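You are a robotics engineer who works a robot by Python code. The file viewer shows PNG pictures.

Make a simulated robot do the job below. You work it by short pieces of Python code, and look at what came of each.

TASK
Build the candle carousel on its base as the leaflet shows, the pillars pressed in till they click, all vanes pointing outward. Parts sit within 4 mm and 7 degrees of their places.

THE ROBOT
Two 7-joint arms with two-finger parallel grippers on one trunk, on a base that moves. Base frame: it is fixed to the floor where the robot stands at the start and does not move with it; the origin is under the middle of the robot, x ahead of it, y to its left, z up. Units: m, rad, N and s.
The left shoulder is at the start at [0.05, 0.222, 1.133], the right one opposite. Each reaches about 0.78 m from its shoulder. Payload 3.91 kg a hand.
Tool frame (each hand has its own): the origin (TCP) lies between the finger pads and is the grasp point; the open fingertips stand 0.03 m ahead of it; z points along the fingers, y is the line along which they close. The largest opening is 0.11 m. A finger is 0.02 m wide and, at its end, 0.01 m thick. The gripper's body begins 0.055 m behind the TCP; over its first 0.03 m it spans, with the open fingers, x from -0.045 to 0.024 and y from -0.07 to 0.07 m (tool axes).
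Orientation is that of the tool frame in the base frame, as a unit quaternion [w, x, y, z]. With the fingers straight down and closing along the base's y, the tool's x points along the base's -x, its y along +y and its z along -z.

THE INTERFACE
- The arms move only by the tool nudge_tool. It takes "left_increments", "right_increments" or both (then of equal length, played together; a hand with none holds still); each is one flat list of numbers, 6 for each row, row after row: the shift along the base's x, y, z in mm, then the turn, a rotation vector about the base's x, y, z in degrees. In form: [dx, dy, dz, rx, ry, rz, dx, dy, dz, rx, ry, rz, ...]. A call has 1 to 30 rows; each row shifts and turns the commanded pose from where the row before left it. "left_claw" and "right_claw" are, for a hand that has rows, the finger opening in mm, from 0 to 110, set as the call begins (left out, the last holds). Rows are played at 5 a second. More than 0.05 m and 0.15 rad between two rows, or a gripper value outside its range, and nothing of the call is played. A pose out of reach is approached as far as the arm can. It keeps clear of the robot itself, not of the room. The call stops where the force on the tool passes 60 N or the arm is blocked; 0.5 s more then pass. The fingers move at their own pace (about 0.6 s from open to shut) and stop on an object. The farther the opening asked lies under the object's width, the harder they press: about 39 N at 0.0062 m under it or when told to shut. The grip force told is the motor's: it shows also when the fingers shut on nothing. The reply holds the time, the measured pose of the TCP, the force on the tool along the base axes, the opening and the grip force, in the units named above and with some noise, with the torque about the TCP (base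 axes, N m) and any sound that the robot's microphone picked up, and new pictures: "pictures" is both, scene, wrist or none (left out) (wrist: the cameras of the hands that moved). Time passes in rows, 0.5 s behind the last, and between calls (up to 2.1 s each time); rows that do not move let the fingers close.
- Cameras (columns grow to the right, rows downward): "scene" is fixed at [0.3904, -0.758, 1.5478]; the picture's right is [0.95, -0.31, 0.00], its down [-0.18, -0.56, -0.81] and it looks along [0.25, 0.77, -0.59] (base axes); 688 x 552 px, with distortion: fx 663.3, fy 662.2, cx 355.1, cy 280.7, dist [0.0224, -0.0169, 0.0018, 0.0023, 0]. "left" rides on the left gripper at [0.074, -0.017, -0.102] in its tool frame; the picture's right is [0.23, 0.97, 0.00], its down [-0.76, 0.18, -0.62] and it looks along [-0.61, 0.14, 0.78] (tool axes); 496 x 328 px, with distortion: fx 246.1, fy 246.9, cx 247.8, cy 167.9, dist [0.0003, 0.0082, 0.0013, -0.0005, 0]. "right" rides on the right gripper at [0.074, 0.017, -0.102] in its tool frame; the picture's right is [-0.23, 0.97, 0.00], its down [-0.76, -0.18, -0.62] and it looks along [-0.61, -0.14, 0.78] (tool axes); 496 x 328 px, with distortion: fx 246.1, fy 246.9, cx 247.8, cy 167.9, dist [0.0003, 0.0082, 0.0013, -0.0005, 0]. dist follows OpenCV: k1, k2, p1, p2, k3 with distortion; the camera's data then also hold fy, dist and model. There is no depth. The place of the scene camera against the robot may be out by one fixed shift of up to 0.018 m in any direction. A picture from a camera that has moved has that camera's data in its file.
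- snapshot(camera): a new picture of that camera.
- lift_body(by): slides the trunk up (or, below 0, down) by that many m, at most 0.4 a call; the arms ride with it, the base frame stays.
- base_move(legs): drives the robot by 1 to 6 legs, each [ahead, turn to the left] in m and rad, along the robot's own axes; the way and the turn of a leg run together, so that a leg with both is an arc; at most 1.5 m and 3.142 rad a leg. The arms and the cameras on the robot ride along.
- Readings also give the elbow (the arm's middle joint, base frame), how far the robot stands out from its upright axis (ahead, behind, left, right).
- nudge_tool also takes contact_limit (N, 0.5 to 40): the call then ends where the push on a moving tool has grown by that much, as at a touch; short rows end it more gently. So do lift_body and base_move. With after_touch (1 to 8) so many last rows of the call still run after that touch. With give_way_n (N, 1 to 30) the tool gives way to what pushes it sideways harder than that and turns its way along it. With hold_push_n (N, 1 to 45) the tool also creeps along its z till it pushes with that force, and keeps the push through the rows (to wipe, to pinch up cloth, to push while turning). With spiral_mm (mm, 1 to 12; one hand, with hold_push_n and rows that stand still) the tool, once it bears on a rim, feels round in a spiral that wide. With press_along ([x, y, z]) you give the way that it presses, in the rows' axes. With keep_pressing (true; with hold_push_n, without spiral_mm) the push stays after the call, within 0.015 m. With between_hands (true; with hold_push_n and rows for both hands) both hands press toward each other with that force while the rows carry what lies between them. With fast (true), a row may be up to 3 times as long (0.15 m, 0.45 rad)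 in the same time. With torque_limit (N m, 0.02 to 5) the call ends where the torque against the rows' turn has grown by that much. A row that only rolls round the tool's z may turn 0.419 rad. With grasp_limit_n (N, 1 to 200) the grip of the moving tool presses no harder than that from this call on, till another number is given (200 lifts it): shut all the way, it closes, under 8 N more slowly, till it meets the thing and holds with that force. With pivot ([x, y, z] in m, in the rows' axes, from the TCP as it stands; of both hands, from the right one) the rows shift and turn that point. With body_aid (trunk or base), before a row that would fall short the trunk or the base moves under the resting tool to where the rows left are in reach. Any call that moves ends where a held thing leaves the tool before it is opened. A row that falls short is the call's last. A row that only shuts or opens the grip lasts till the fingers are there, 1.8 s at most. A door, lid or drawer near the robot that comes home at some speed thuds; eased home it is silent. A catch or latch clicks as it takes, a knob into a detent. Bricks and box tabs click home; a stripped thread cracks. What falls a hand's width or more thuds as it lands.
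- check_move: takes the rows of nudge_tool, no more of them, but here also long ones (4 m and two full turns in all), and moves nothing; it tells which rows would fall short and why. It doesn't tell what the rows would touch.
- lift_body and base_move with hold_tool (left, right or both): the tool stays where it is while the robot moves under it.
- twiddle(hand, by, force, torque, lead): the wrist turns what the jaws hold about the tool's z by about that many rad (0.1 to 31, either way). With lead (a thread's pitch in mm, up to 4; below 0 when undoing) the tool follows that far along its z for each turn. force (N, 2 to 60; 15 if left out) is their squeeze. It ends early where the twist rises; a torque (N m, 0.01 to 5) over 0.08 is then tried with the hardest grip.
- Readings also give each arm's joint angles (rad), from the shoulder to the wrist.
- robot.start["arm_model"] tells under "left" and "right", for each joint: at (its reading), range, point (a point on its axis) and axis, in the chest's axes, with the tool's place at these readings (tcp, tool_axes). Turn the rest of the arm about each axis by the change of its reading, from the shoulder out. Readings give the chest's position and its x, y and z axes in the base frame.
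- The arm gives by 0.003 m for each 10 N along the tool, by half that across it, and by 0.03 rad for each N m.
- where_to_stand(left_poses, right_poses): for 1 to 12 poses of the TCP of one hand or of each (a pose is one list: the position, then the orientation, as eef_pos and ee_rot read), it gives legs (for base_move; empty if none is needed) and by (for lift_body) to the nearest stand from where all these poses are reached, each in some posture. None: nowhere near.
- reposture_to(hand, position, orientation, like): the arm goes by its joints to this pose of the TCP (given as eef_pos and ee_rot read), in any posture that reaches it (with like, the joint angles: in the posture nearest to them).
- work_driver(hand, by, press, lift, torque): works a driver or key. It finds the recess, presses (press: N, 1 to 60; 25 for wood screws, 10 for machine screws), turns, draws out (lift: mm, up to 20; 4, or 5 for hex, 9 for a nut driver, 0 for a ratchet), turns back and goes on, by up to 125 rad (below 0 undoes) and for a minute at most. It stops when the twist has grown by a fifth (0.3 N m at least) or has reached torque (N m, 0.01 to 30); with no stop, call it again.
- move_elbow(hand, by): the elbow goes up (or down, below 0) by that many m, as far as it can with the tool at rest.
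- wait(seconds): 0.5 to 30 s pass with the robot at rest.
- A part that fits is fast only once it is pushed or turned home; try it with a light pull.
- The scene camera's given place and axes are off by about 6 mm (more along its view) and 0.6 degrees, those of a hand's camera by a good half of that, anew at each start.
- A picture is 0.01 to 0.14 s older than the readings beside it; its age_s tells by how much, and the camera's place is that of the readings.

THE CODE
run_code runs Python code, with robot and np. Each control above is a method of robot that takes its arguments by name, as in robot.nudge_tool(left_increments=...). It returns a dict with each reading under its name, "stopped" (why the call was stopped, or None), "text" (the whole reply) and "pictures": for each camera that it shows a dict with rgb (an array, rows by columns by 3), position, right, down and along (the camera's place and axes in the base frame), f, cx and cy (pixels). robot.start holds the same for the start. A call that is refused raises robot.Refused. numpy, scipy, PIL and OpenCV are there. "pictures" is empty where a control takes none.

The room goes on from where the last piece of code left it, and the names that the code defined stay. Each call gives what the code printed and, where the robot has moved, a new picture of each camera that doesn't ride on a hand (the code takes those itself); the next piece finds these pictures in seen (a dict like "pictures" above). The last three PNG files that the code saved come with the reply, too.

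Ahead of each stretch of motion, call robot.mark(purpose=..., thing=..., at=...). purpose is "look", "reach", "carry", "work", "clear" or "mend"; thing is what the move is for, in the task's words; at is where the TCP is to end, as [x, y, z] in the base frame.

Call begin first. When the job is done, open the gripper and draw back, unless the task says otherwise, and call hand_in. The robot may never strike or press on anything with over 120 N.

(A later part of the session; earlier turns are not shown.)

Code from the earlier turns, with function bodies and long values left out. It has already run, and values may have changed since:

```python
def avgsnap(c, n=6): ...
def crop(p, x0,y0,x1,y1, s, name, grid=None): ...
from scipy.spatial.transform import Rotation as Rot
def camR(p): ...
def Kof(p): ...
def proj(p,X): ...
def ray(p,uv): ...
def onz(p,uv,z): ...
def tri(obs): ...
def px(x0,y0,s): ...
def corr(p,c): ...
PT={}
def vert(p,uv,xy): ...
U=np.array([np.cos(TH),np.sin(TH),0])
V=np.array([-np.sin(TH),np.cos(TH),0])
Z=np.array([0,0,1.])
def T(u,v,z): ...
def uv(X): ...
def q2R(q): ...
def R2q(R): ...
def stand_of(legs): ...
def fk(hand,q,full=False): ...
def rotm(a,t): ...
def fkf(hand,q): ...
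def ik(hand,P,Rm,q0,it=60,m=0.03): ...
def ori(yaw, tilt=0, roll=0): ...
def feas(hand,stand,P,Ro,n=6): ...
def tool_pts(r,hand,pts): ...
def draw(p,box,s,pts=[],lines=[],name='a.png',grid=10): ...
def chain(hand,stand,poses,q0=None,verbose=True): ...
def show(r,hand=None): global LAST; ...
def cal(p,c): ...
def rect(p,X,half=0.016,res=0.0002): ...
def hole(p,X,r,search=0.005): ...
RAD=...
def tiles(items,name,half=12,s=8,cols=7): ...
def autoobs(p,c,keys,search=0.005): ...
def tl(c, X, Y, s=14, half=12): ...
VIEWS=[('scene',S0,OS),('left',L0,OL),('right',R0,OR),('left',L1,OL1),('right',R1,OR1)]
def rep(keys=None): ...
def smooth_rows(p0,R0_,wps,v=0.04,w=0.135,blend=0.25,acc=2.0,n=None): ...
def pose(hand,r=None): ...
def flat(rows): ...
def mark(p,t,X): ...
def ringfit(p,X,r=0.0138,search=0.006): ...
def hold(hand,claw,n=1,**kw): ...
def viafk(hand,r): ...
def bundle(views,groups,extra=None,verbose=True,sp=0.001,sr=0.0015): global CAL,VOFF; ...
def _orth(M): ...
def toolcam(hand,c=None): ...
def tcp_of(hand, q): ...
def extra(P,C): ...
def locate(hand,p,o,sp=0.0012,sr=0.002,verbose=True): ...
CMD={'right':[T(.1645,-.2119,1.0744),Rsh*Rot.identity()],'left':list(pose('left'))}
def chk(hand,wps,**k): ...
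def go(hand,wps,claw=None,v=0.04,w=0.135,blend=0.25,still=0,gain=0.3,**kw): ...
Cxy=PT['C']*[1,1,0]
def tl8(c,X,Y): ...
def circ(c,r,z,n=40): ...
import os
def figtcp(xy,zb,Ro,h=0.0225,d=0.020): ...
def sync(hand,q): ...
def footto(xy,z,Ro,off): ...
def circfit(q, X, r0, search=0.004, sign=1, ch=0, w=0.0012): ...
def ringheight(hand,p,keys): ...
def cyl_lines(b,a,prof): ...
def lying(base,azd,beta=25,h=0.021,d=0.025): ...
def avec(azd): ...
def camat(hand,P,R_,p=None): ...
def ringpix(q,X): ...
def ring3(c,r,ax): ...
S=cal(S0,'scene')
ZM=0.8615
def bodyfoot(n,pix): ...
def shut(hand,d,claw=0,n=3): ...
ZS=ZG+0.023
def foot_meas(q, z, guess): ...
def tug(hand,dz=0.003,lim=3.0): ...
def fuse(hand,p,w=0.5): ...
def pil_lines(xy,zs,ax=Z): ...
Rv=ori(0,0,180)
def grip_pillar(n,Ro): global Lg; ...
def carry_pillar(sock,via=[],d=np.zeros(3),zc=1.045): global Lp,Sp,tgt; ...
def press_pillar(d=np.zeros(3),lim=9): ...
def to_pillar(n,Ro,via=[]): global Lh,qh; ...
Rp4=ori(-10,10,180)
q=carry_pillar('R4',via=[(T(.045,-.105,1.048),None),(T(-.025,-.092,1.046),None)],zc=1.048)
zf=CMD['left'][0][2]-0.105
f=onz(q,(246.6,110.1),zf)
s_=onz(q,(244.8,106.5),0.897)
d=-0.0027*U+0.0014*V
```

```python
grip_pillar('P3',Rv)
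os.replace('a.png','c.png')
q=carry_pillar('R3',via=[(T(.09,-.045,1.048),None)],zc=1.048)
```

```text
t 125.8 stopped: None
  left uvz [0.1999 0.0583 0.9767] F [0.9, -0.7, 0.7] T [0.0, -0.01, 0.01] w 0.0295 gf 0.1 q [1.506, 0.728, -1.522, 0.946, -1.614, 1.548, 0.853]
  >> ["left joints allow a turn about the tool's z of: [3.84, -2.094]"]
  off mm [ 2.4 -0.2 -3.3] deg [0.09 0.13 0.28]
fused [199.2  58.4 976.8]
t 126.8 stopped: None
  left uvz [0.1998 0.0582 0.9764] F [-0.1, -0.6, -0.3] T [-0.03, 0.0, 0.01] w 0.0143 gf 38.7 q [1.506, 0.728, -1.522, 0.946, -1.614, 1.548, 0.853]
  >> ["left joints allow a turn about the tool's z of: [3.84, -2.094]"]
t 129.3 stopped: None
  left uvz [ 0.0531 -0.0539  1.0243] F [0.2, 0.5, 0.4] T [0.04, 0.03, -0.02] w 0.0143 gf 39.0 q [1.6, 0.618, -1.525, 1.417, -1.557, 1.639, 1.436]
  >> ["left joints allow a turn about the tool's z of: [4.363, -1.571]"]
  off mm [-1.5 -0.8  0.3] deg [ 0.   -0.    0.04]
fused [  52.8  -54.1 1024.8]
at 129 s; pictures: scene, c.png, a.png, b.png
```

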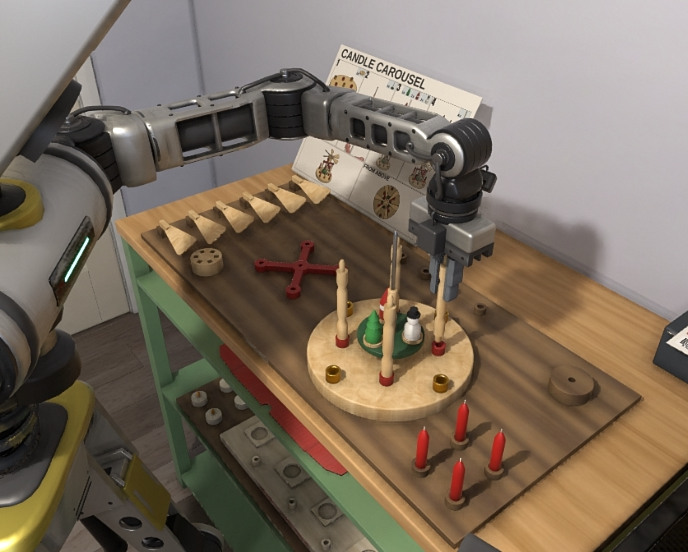

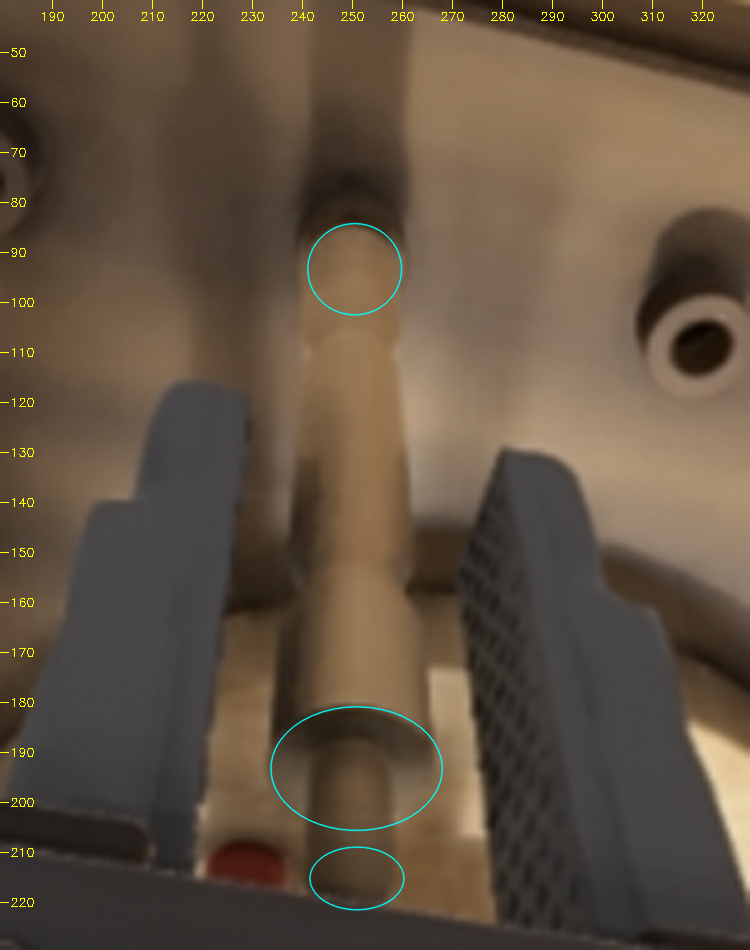

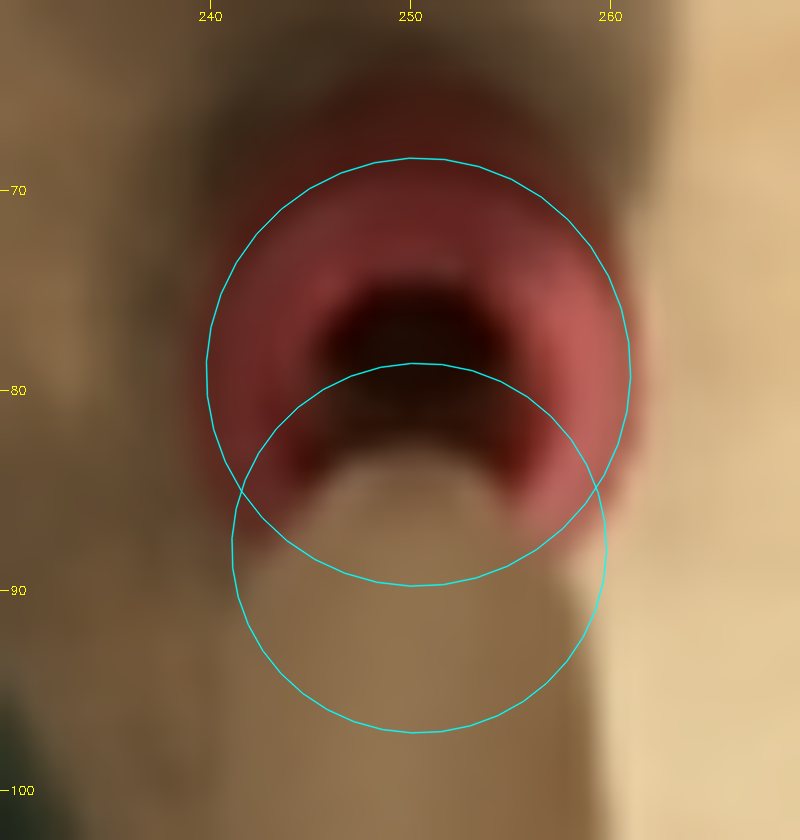

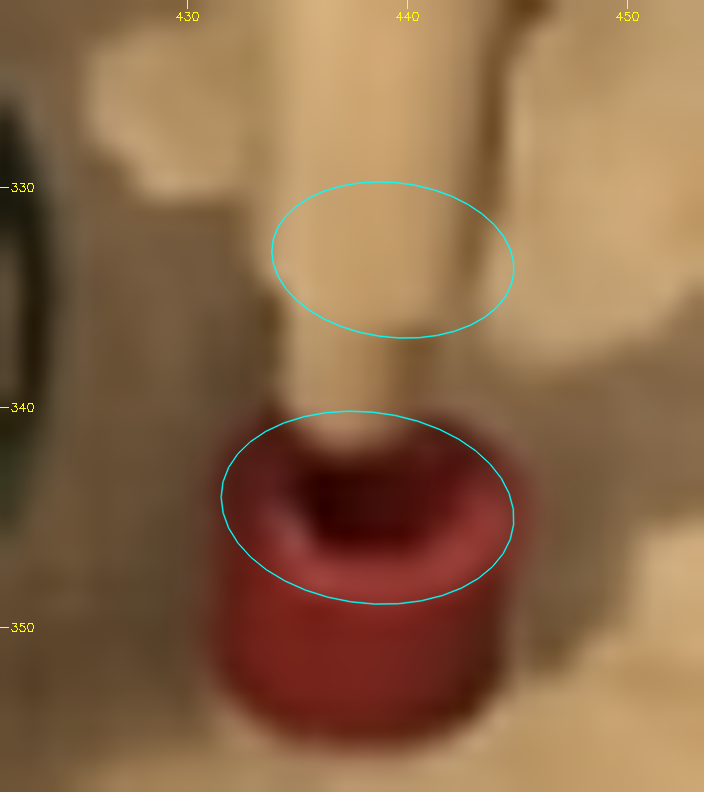

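```python
zf=CMD['left'][0][2]-0.1028
f=onz(q,(250.0,93.6),zf); s_=onz(q,(250.3,79.4),0.897); d=(s_-f)*[1,1,0]; print(d@U,d@V,'scene check px',proj(S,PT['R3']*[1,1,0]+Z*zf-d)-proj(S,PT['R3']*[1,1,0]+Z*zf))
ZS_=ZS; ZS=ZS-0.003
r=press_pillar(d*0.9)
ZS=ZS_
```

```text
0.003493433368086394 0.0005723619632610518 scene check px [-1.449   1.1564]
t 131.9 stopped: stopped in row 10 (left hand): the force on the tool changed by as much as was asked; the commanded pose now lies on the row's line, as far along as the tool got
  left uvz [ 0.0572 -0.0524  1.0023] F [-0.4, -2.3, -0.2] T [0.06, -0.03, -0.01] w 0.0143 gf 38.5 q [1.559, 0.627, -1.536, 1.415, -1.583, 1.592, 1.426]
  >> ["left joints allow a turn about the tool's z of: [4.363, -1.571]", 'heard: snap', "stopped in row 10 (left hand): the force on the tool changed by as much as was asked; the commanded pose now lies on the row's line, as far along as the tool got"]
  off mm [1.3 1.2 7.3] deg [-0.32 -0.17  0.05]
t 133.0 stopped: stopped in row 3 (left hand): the force on the tool changed by as much as was asked; the commanded pose now lies on the row's line, as far along as the tool got
  left uvz [ 0.0573 -0.0524  1.0023] F [-1.1, -1.5, 0.1] T [0.0, 0.01, 0.0] w 0.0143 gf 39.0 q [1.559, 0.625, -1.536, 1.415, -1.583, 1.593, 1.426]
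  >> ["left joints allow a turn about the tool's z of: [4.363, -1.571]", "stopped in row 3 (left hand): the force on the tool changed by as much as was asked; the commanded pose now lies on the row's line, as far along as the tool got"]
at 133 s; pictures: scene
```

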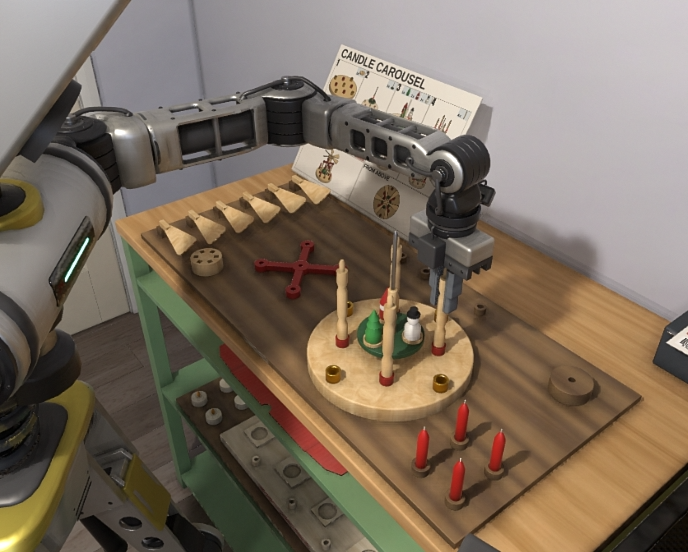

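```python
P0=pose('left')[0]; CMD['left'][0]=P0
mark('clear','pillar',P0*[1,1,0]+Z*1.12)
hold('left',28,1)
XK=['Xnp','Xfp','Xfm','Xnm']
azx=np.degrees(np.arctan2((PT['Xfm']-PT['Xnp'])@V,(PT['Xfm']-PT['Xnp'])@U)); azs=np.degrees(np.arctan2((PT['R3']-PT['R2'])@V,(PT['R3']-PT['R2'])@U)); print(azx,azs)
Rx=ori(azx,0,180); Px=PT['Xc']*[1,1,0]-0.029*avec(azx)+Z*(ZM+0.0325)
wp=[(P0*[1,1,0]+Z*1.11,None),(T(0.07,0.05,1.135),ori(-12,0,180)),(T(0.03,0.2,1.07),ori(-35,0,180)),(Px+Z*0.09,Rx),(Px+Z*0.05,Rx)]
if chk('left',wp+[(Px,Rx),(Px+Z*0.15,Rx),(Cxy-0.029*avec(azx)+Z*1.17,Rx),(Cxy-0.029*avec(azx)+Z*1.05,Rx)]):
    mark('reach','cross',Px)
    r=go('left',wp,still=1)
    L20=avgsnap('left',6); S16=avgsnap('scene',8); q=fuse('left',L20)
    draw(q,(60,0,440,240),3,[PT[k] for k in XK+['Xc']],name='a.png',grid=20)
    draw(cal(S16,'scene'),(320,220,460,395),6,[PT[k]*[1,1,0]+Z*1.0365 for k in ['R1','R2','R3','R4']]+[Cxy+Z*1.088],[circ(PT[k],0.008,z) for k in ['R2','R3','R4'] for z in (0.897,1.018)],name='b.png')
```

```text
t 133.5 stopped: None
  left uvz [ 0.0579 -0.052   1.0003] F [0.2, 0.3, -0.1] T [0.0, 0.0, -0.01] w 0.0284 gf 0.0 q [1.559, 0.625, -1.536, 1.408, -1.585, 1.593, 1.421]
  >> ["left joints allow a turn about the tool's z of: [4.363, -1.571]"]
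-44.70988019299252 -44.70005019033852
30 rows: every row is in reach
t 137.0 stopped: None
  left uvz [0.0095 0.2978 0.9443] F [0.8, -0.6, 0.4] T [0.02, 0.01, 0.0] w 0.0284 gf 0.0 q [1.438, 1.798, -1.667, 2.122, -1.669, 1.361, 0.183]
  >> ["left joints allow a turn about the tool's z of: [3.142, -2.793]"]
  off mm [-0.9  2.3  0.3] deg [ 0.18 -0.27 -0.12]
fused [  9.8 297.6 944.5]
at 137 s; pictures: scene, a.png, b.png
```

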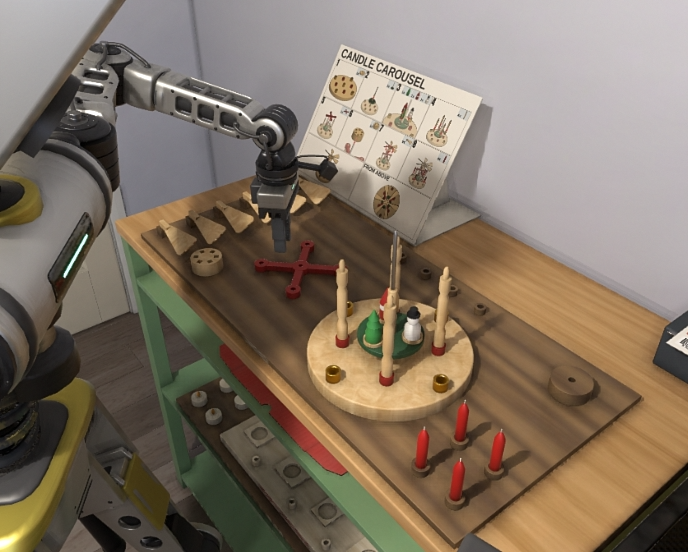

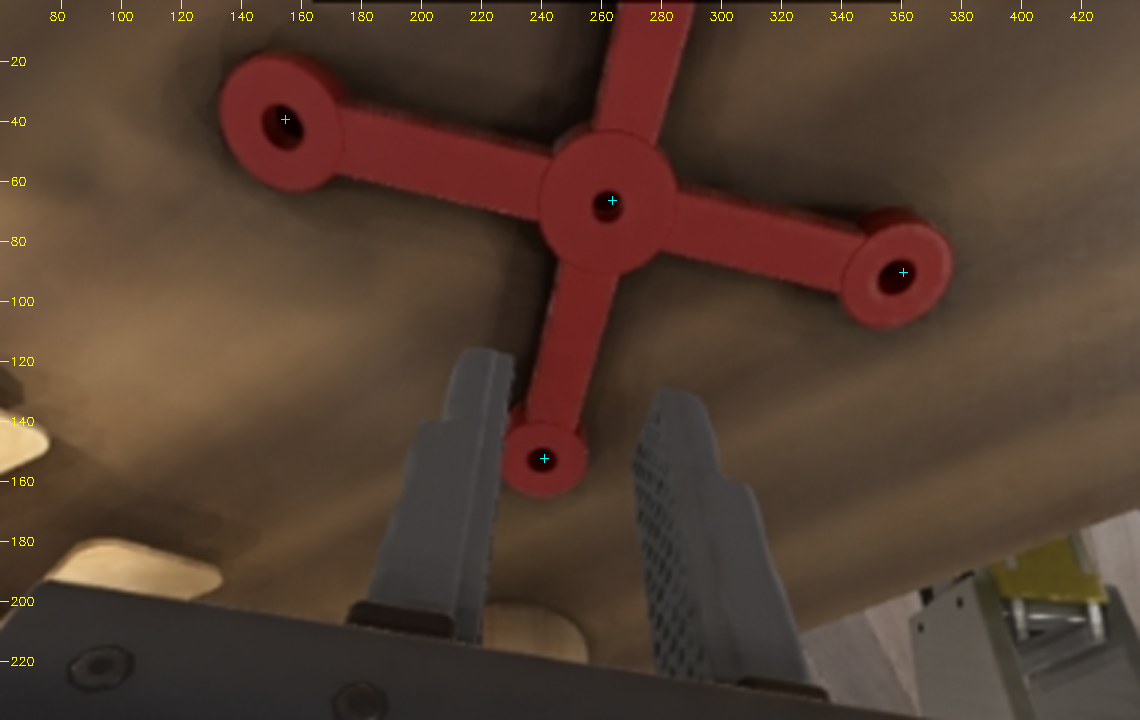

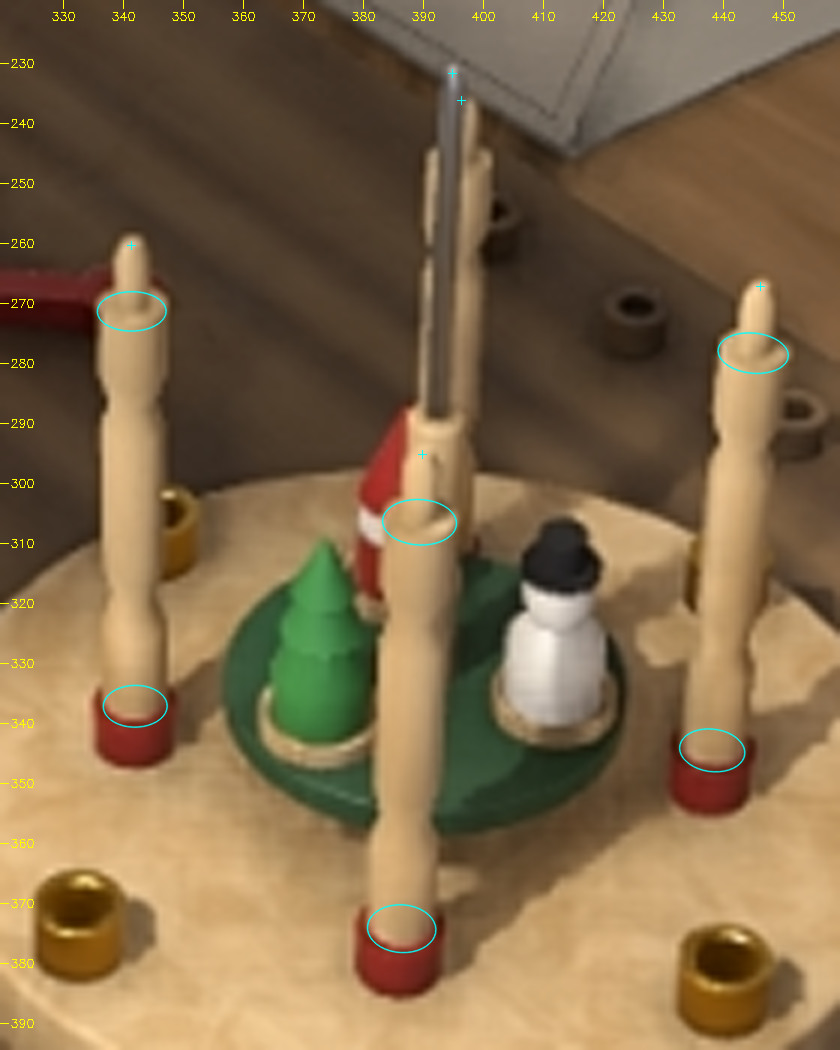

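```python
RAD.update({k:0.0037 for k in XK}); RAD['Xc']=0.0034
o,it=autoobs(L20,'left',['Xnp','Xfp','Xnm','Xc'],0.003); q=locate('left',L20,o); VIEWS.append(('left',L20,o))
sync('left',q)
r=go('left',[(Px+Z*0.03,Rx),(Px+Z*0.005,Rx)],claw=24,v=0.02)
r=go('left',[(Px,Rx)],v=0.004,contact_limit=5)
L21=avgsnap('left',6)
o,it=autoobs(L21,'left',['Xfp','Xnm','Xc','Xfm'],0.003); q=locate('left',L21,o); P,R_=tcp_of('left',q)
print('centre in tool',R_.inv().apply(PT['Xc']-P))
draw(q,(60,0,440,240),3,[PT[k] for k in XK+['Xc']],name='a.png',grid=20)
```

```text
locate {'Xnp': [-0.0, 0.2], 'Xfp': [0.0, -0.1], 'Xnm': [0.0, -0.1], 'Xc': [0.0, -0.1]} tcp [ 10.7 296.  945.6] reading [  9.5 297.8 944.3]
t 138.2 stopped: None
  left uvz [0.0107 0.2956 0.899 ] F [-0.1, -0.2, 0.2] T [0.0, 0.0, -0.02] w 0.0247 gf 0.0 q [1.353, 1.742, -1.758, 2.073, -1.742, 1.201, 0.209]
  >> ["left joints allow a turn about the tool's z of: [3.142, -2.793]"]
  off mm [0.3 0.1 0. ] deg [ 0.18 -0.27 -0.12]
t 139.1 stopped: None
  left uvz [0.01   0.2953 0.8928] F [0.4, -0.1, 0.4] T [-0.03, 0.02, 0.0] w 0.0247 gf 0.0 q [1.344, 1.733, -1.766, 2.07, -1.752, 1.183, 0.216]
  >> ["left joints allow a turn about the tool's z of: [3.142, -2.793]"]
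  off mm [-0.4 -0.1 -1.2] deg [ 0.2  -0.16 -0.12]
locate {'Xfp': [-0.0, -0.0], 'Xnm': [0.0, -0.1], 'Xc': [0.1, 0.1]} tcp [ 11.1 294.6 893.7] reading [ 10.  295.3 892.8]
centre in tool [ 0.0279 -0.0001  0.021 ]
at 139 s; pictures: scene, a.png
```

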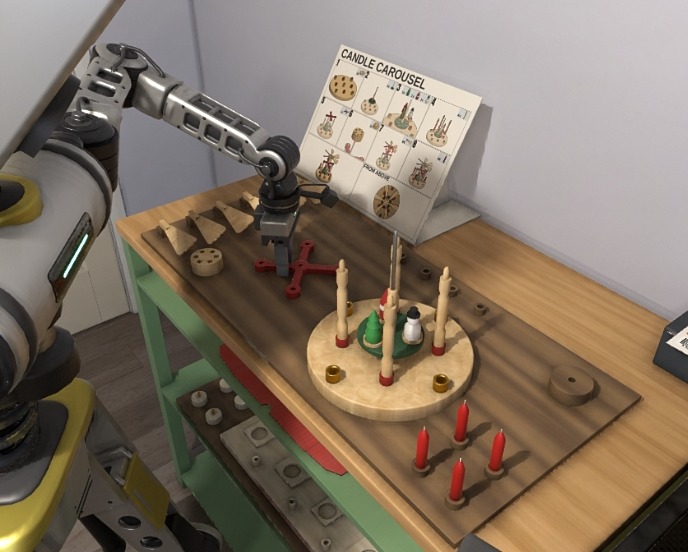

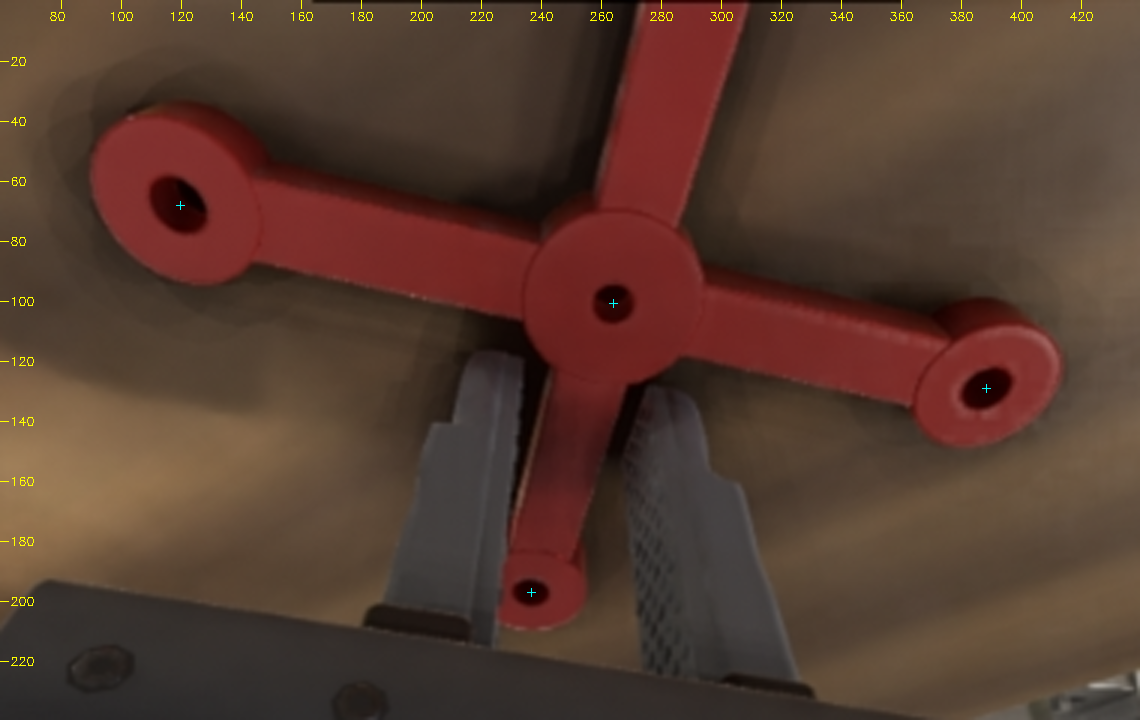

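```python
sync('left',q)
r=hold('left',0,2)
L22=avgsnap('left',6)
def inhand_cross(p):
    q=camat('left',Pxg,Rxg,p); out={}
    for k in ['Xfp','Xnm','Xc','Xnp']:
        b,s_=hole(q,PT[k],0.0046 if k!='Xc' else 0.0034,0.003); out[k]=Rxg.inv().apply(onz(q,b,PT[k][2])-Pxg)
    return out
Pxg,Rxg=P,R_
XT=inhand_cross(L22); print({k:np.round(v*1e3,1) for k,v in XT.items()})
yawerr=np.degrees(np.arctan2(*(XT['Xc']-XT['Xnp'])[[1,0]])); d=XT['Xnm']-XT['Xfp']; print('yaw in hand',yawerr,np.degrees(np.arctan2(-d[0],d[1])))
Pc=Cxy-Rx.apply(XT['Xc'])*[1,1,0]
mark('carry','cross',Pc+Z*1.051)
wp=[(CMD['left'][0]+Z*0.10,Rx),(T(-0.005,0.17,1.16),Rx),(Pc+Z*1.165,Rx),(Pc+Z*1.15,Rx)]
r=go('left',wp,v=0.035,still=2)
L23=avgsnap('left',6); S17=avgsnap('scene',8); q=fuse('left',L23)
draw(q,(100,0,420,240),4,[PT[k]*[1,1,0]+Z*1.0375 for k in ['R1','R2','R3','R4']]+[Cxy+Z*1.088],name='a.png',grid=20)
draw(cal(S17,'scene'),(320,160,470,320),6,[Cxy+Z*1.088],name='b.png')
```

```text
t 139.8 stopped: None
  left uvz [0.0103 0.295  0.8927] F [0.3, -0.3, 0.0] T [-0.01, 0.0, -0.02] w 0.0127 gf 39.3 q [1.344, 1.73, -1.765, 2.061, -1.74, 1.189, 0.211]
  >> ["left joints allow a turn about the tool's z of: [3.142, -2.793]"]
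{'Xfp': array([ 27.1, -72. ,  21.4]), 'Xnm': array([28.2, 72.1, 20.7]), 'Xc': array([27.7,  0.3, 21. ]), 'Xnp': array([-44.9,   0.9,  20.9])}
yaw in hand -0.4843570042579887 -0.45209683741244766
t 143.5 stopped: None
  left uvz [-0.0166  0.0181  1.15  ] F [0.1, 0.0, -0.6] T [0.01, 0.01, -0.01] w 0.0128 gf 39.4 q [1.941, 0.827, -1.559, 1.789, -1.255, 1.791, 0.848]
  >> ["left joints allow a turn about the tool's z of: [3.84, -2.269]"]
  off mm [-0.7  1.   0. ] deg [-0.2   0.16 -0.23]
fused [ -16.7   18.4 1150.4]
at 144 s; pictures: scene, a.png, b.png
```

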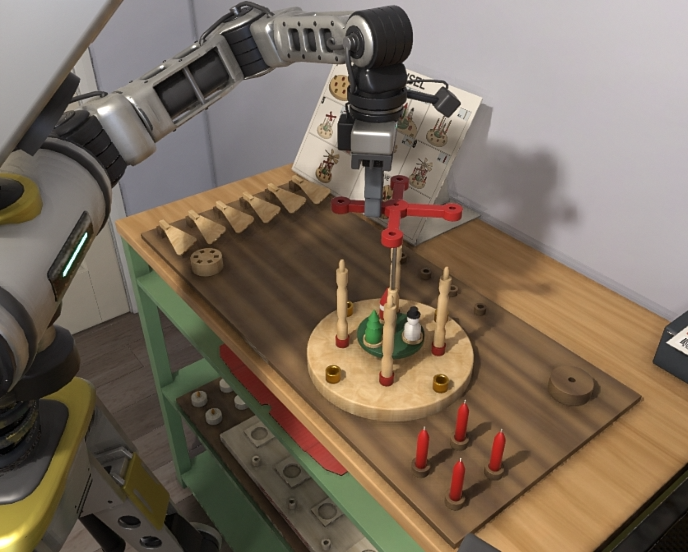

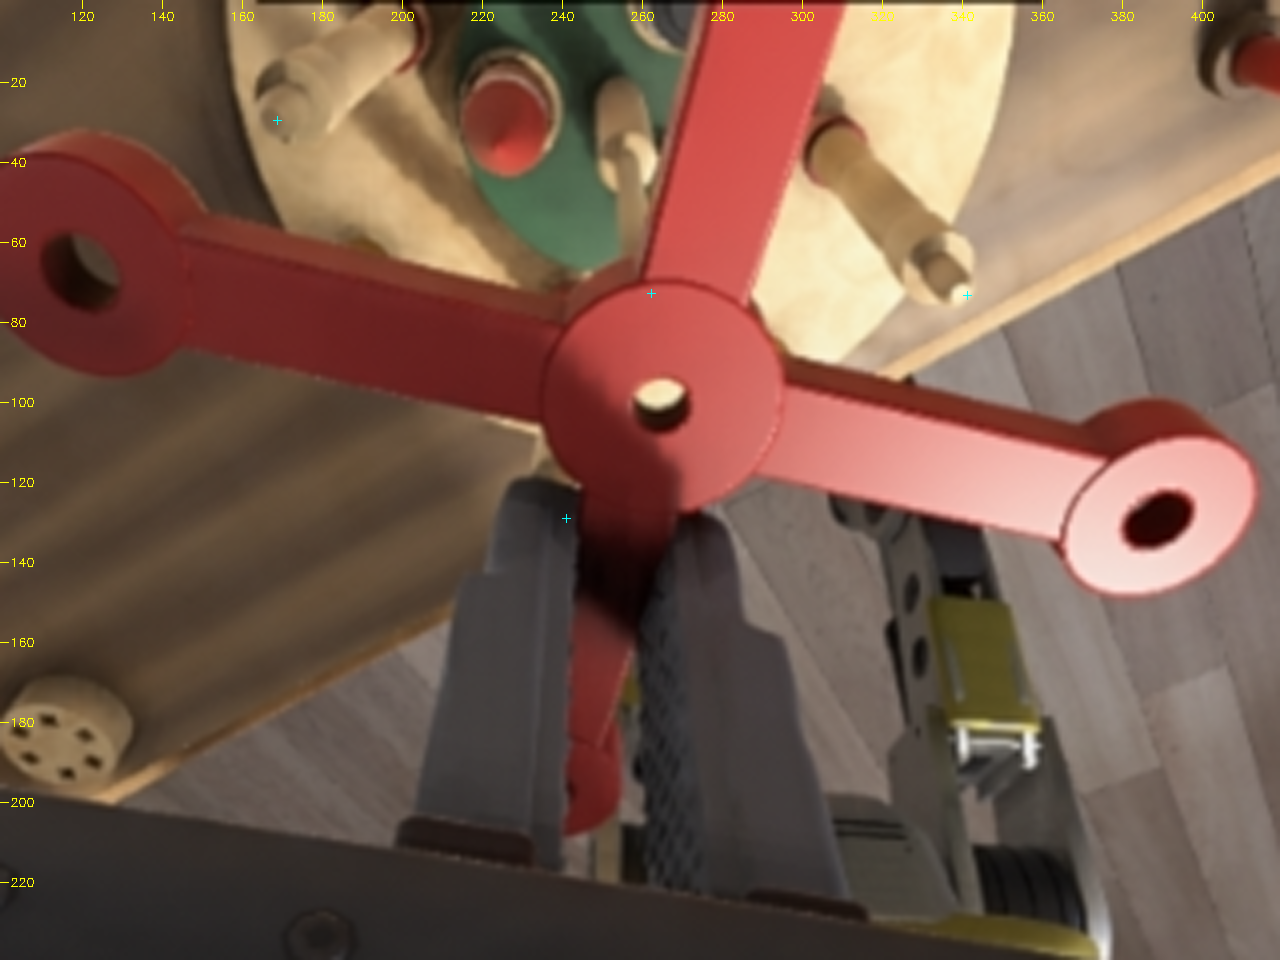

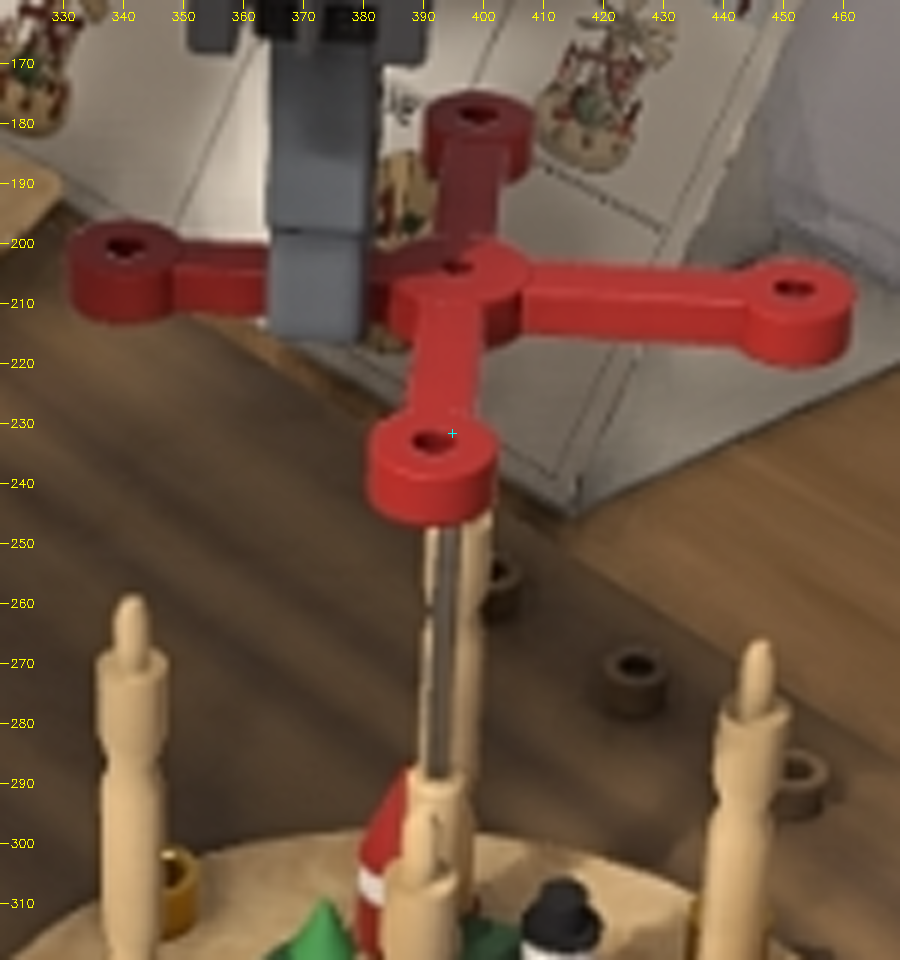

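```python
crop(L23,150,0,360,90,7,'a.png',10)
i5=[('tip S16',S16,np.array([395.,234]),[]),('R2',S16,np.array([341.,265]),[]),('R3',S16,np.array([446.,272]),[]),('R4',S16,np.array([390.,300]),[])]
tiles(i5,'b.png',half=12,s=14,cols=4)
sx=px(320,160,6)
for k,c in [('Xnp',(125,246)),('Xfp',(479,113)),('Xc',(457,266)),('Xnm',(433,441))]:
    X=CMD['left'][0]+CMD['left'][1].apply(XT[k]); print(k,uv(X),proj(S,X)-sx(*c))
```

```text
Xnp [-0.0493  0.0494  1.1295] [-1.3007  0.5567]
Xfp [0.0532 0.0503 1.1287] [-1.5183  0.6436]
Xc [ 0.0027 -0.0014  1.1293] [-0.6957  0.3815]
Xnm [-0.0476 -0.0526  1.1298] [-0.0698  0.0716]
at 144 s; pictures: a.png, b.png
```

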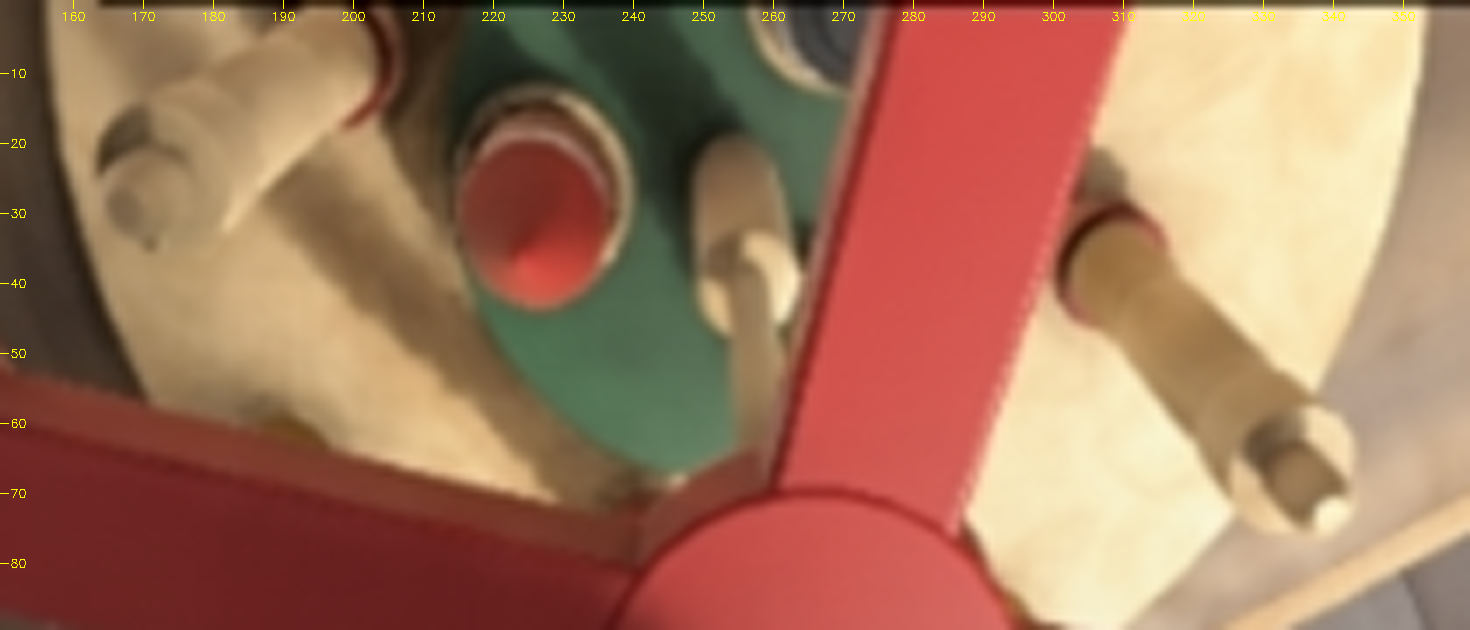

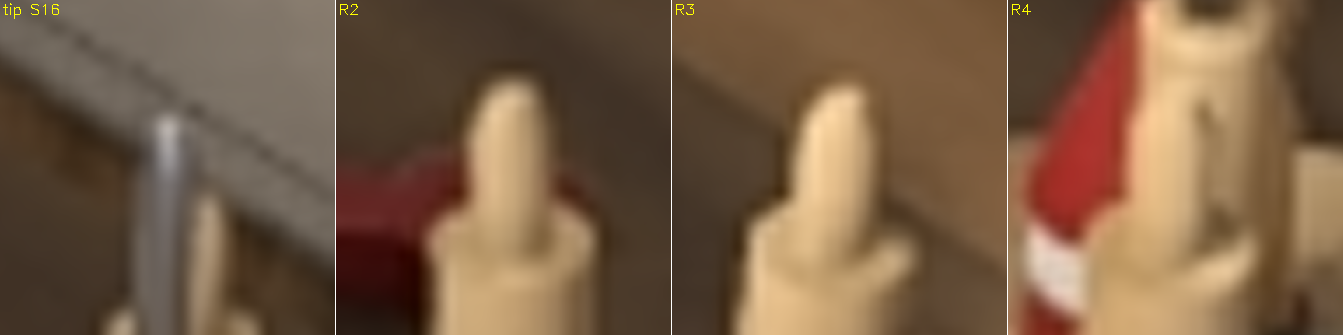

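```python
for k in ['R1','R2','R3','R4']: PT['T'+k]=PT[k]*[1,1,0]+Z*1.0378
o,it=autoobs(L23,'left',[f'H{i}' for i in range(6)],0.004); o={k:o[k] for k in ['H2','H4']}
o.update({'TR1':np.array([167.6,28.6]),'TR4':np.array([339.5,72.7])})
q=locate('left',L23,o); P,R_=tcp_of('left',q)
sl,e=tri([(q,np.array([256.7,40.3])),(S,np.array([392.2,289.6]))]); print('sleeve top',uv(sl),e, 'at z .991',uv(onz(q,(256.7,40.3),0.991)))
ts=tl((395,234),167,122)
for z in [1.086,1.088,1.090]:
    X=onz(S,ts,z); print(z,uv(X),proj(q,X),proj(q,X+(sl-X)*0.25))
print('hole',uv(P+R_.apply(XT['Xc'])))
```

```text
locate {'H2': [-0.0, -0.1], 'H4': [-0.0, -0.0], 'TR1': [-0.1, 0.1], 'TR4': [0.2, -0.1]} tcp [ -17.6   17.4 1151.6] reading [ -16.6   18.1 1150. ]
sleeve top [ 0.0032 -0.0026  0.9926] [array([ 0.1, -0.3]), array([-0.2, -0. ])] at z .991 [ 0.0028 -0.0023  0.991 ]
1.086 [0.0076 0.0017 1.086 ] [251.4686  68.8675] [253.209   59.4313]
1.088 [ 0.0054 -0.0007  1.088 ] [256.4215  70.8314] [256.542   60.7031]
1.09 [ 0.0031 -0.0031  1.09  ] [261.4478  72.8244] [259.908   61.9875]
hole [ 0.0017 -0.0023  1.1306]
at 144 s; pictures: none, as the robot has not moved
```

```python
P0=sync('left',q); R0c=CMD['left'][1]; Rn=Rot.from_rotvec(Z*np.radians(-0.2))*R0c
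d=0.0021*U+0.0006*V; P1=P0*[1,1,0]+d
r=go('left',[(P1+Z*1.135,Rn),(P1+Z*1.127,Rn)],v=0.012)
r=go('left',[(P1+Z*1.10,None),(P1-0.0004*U-0.0005*V+Z*1.076,None)],v=0.005,contact_limit=4,gain=0)
L24=avgsnap('left',6); S18=avgsnap('scene',6)
crop(L24,60,0,440,240,3,'a.png',20); crop(S18,320,200,470,330,7,'b.png',10)
```

```text
t 144.6 stopped: None
  left uvz [-0.0144  0.0199  1.1249] F [0.2, 0.0, 0.0] T [0.02, 0.0, 0.03] w 0.0128 gf 39.5 q [1.894, 0.85, -1.576, 1.824, -1.299, 1.745, 0.846]
  >> ["left joints allow a turn about the tool's z of: [3.84, -2.269]"]
  off mm [ 1.1  1.8 -2.1] deg [-0.12 -0.03  0.09]
t 147.5 stopped: None
  left uvz [-0.0147  0.0175  1.0743] F [0.0, -0.9, 0.3] T [0.01, 0.0, 0.01] w 0.0128 gf 39.0 q [1.798, 0.869, -1.618, 1.876, -1.389, 1.648, 0.86]
  >> ["left joints allow a turn about the tool's z of: [3.84, -2.094]"]
  off mm [ 1.3 -0.  -1.7] deg [-0.09 -0.02  0.07]
at 147 s; pictures: scene, a.png, b.png
```

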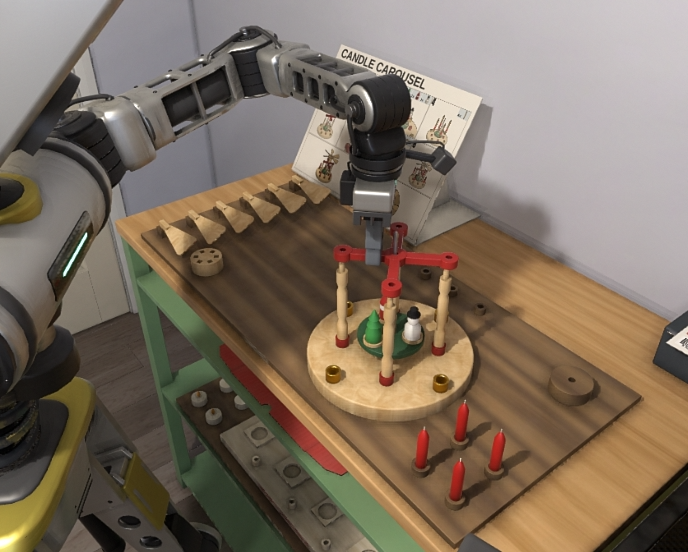

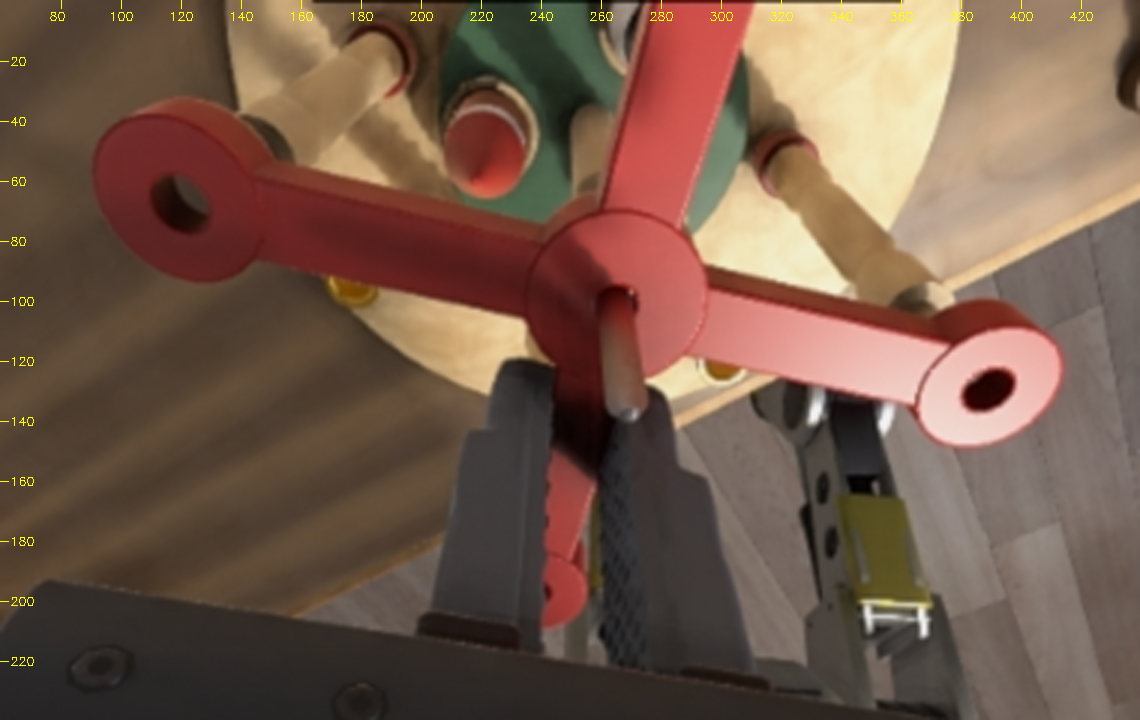

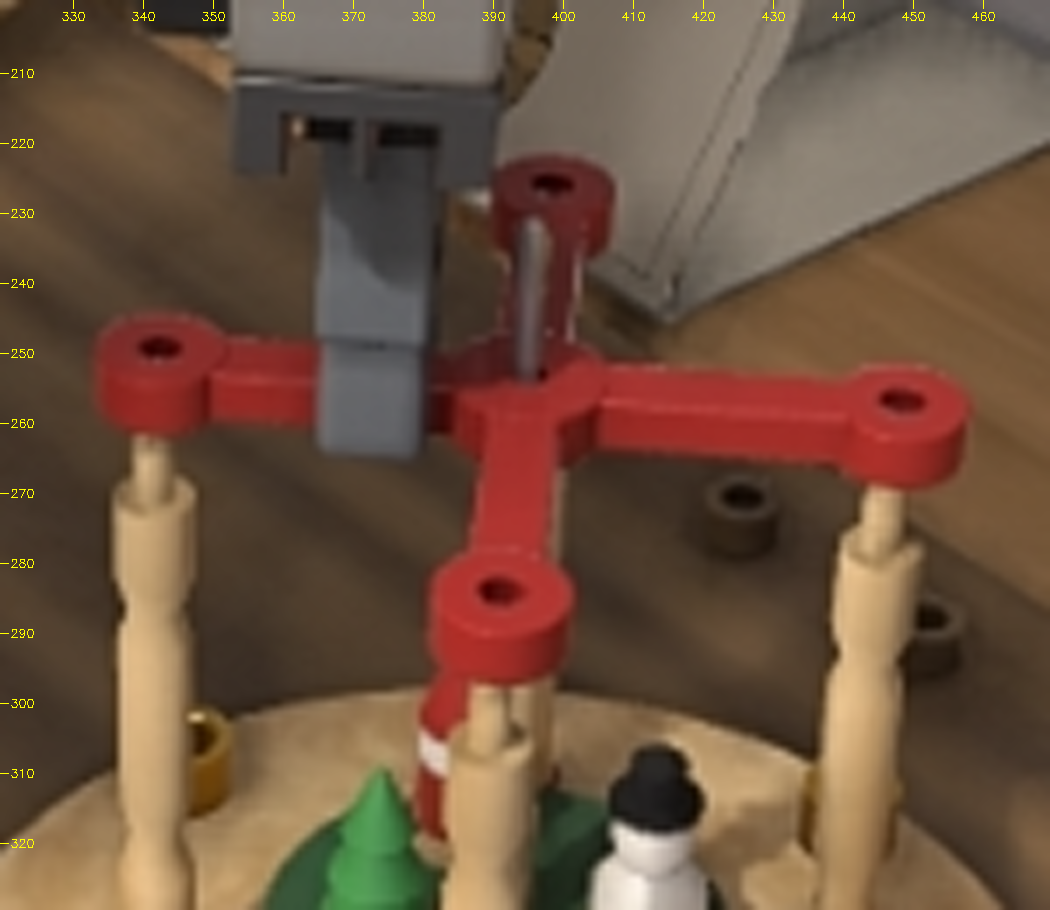

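```python
sx=px(320,200,7)
for k,c in [('R2',(159,347)),('R3',(901,400)),('R4',(499,591)),('R1',(551,183))]:
    X=onz(S,sx(*c),1.0545); print(k,np.round((uv(X)-uv(PT[k]))[:2]*1e3,1),np.round(sx(*c)-proj(S,PT[k]*[1,1,0]+Z*1.0545),1))
for k,c in [('R2',tl((341,265),512,240)),('R3',tl((446,272),832,245)),('R4',tl((390,300),1170,245))]:
    print('shoulder',k,np.round(c-proj(S,PT[k]*[1,1,0]+Z*1.019),1))
o={'B1':np.array([177.2,95.5])}
q=fuse('left',L24); print(uv(CMD['left'][0]+CMD['left'][1].apply(XT['Xc'])))
draw(q,(100,0,420,130),4,[],[circ(PT[k],0.008,z) for k in ['R1','R4'] for z in (0.897,1.019)],name='a.png',grid=20)
```

```text
R2 [ 1.7 -0.1] [ 1.  -0.4]
R3 [ 0.3 -1.5] [1.  0.4]
R4 [ 0.2 -0.6] [0.4 0.1]
R1 [ 1.2 -1.4] [1.3 0.1]
shoulder R2 [ 0.2 -0.6]
shoulder R3 [ 0.4 -0.2]
shoulder R4 [ 0.2 -0.4]
fused [ -15.    17.6 1075.3]
[ 0.0043 -0.0022  1.0542]
at 147 s; pictures: a.png
```

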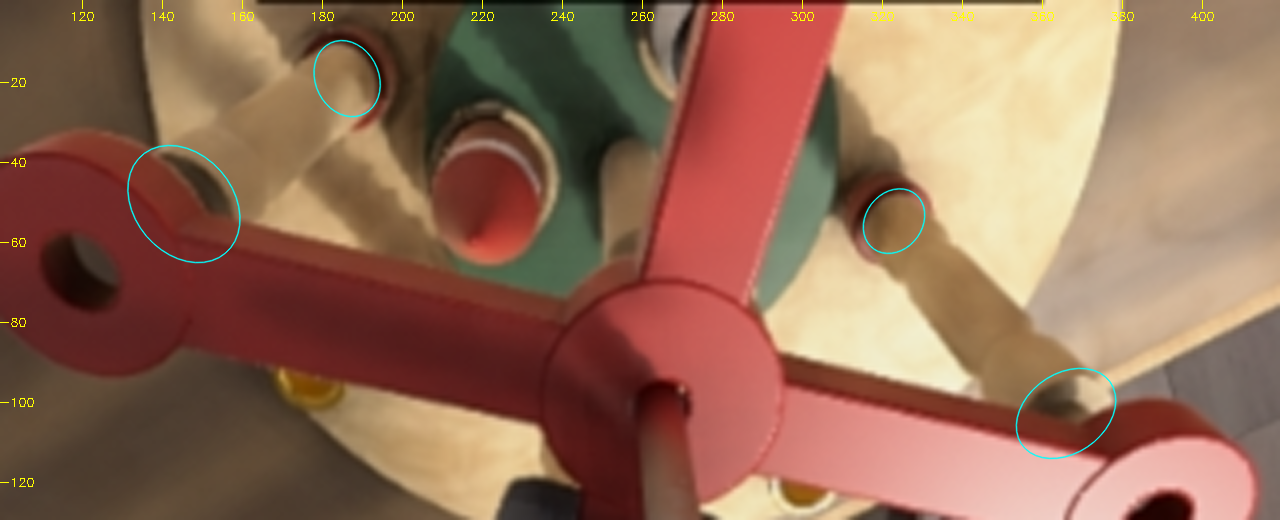

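```python
P0,R0c=CMD['left']; cen=P0+R0c.apply(XT['Xc']); dR=Rot.from_rotvec(Z*np.radians(0.25))
P1=(cen+dR.apply(P0-cen)-0.0005*U+0.0003*V)*[1,1,0]; Rn=dR*R0c
mark('work','cross',P1+Z*1.051)
r=go('left',[(P1+Z*1.072,Rn),(P1+Z*1.047,Rn)],v=0.004,contact_limit=8)
L25=avgsnap('left',6); S19=avgsnap('scene',6)
crop(L25,60,0,440,240,3,'a.png',20); crop(S19,320,200,470,330,7,'b.png',10)
```

```text
t 150.0 stopped: stopped in row 10 (left hand): the force on the tool changed by as much as was asked; the commanded pose now lies on the row's line, as far along as the tool got
  left uvz [-0.0158  0.0169  1.0524] F [-3.4, -0.1, 0.8] T [-0.03, -0.07, 0.05] w 0.0126 gf 38.8 q [1.752, 0.878, -1.634, 1.895, -1.433, 1.606, 0.867]
  >> ["left joints allow a turn about the tool's z of: [3.84, -2.094]", "stopped in row 10 (left hand): the force on the tool changed by as much as was asked; the commanded pose now lies on the row's line, as far along as the tool got"]
  off mm [-0.1 -1.   5.4] deg [-0.12 -0.07 -0.13]
at 150 s; pictures: scene, a.png, b.png
```

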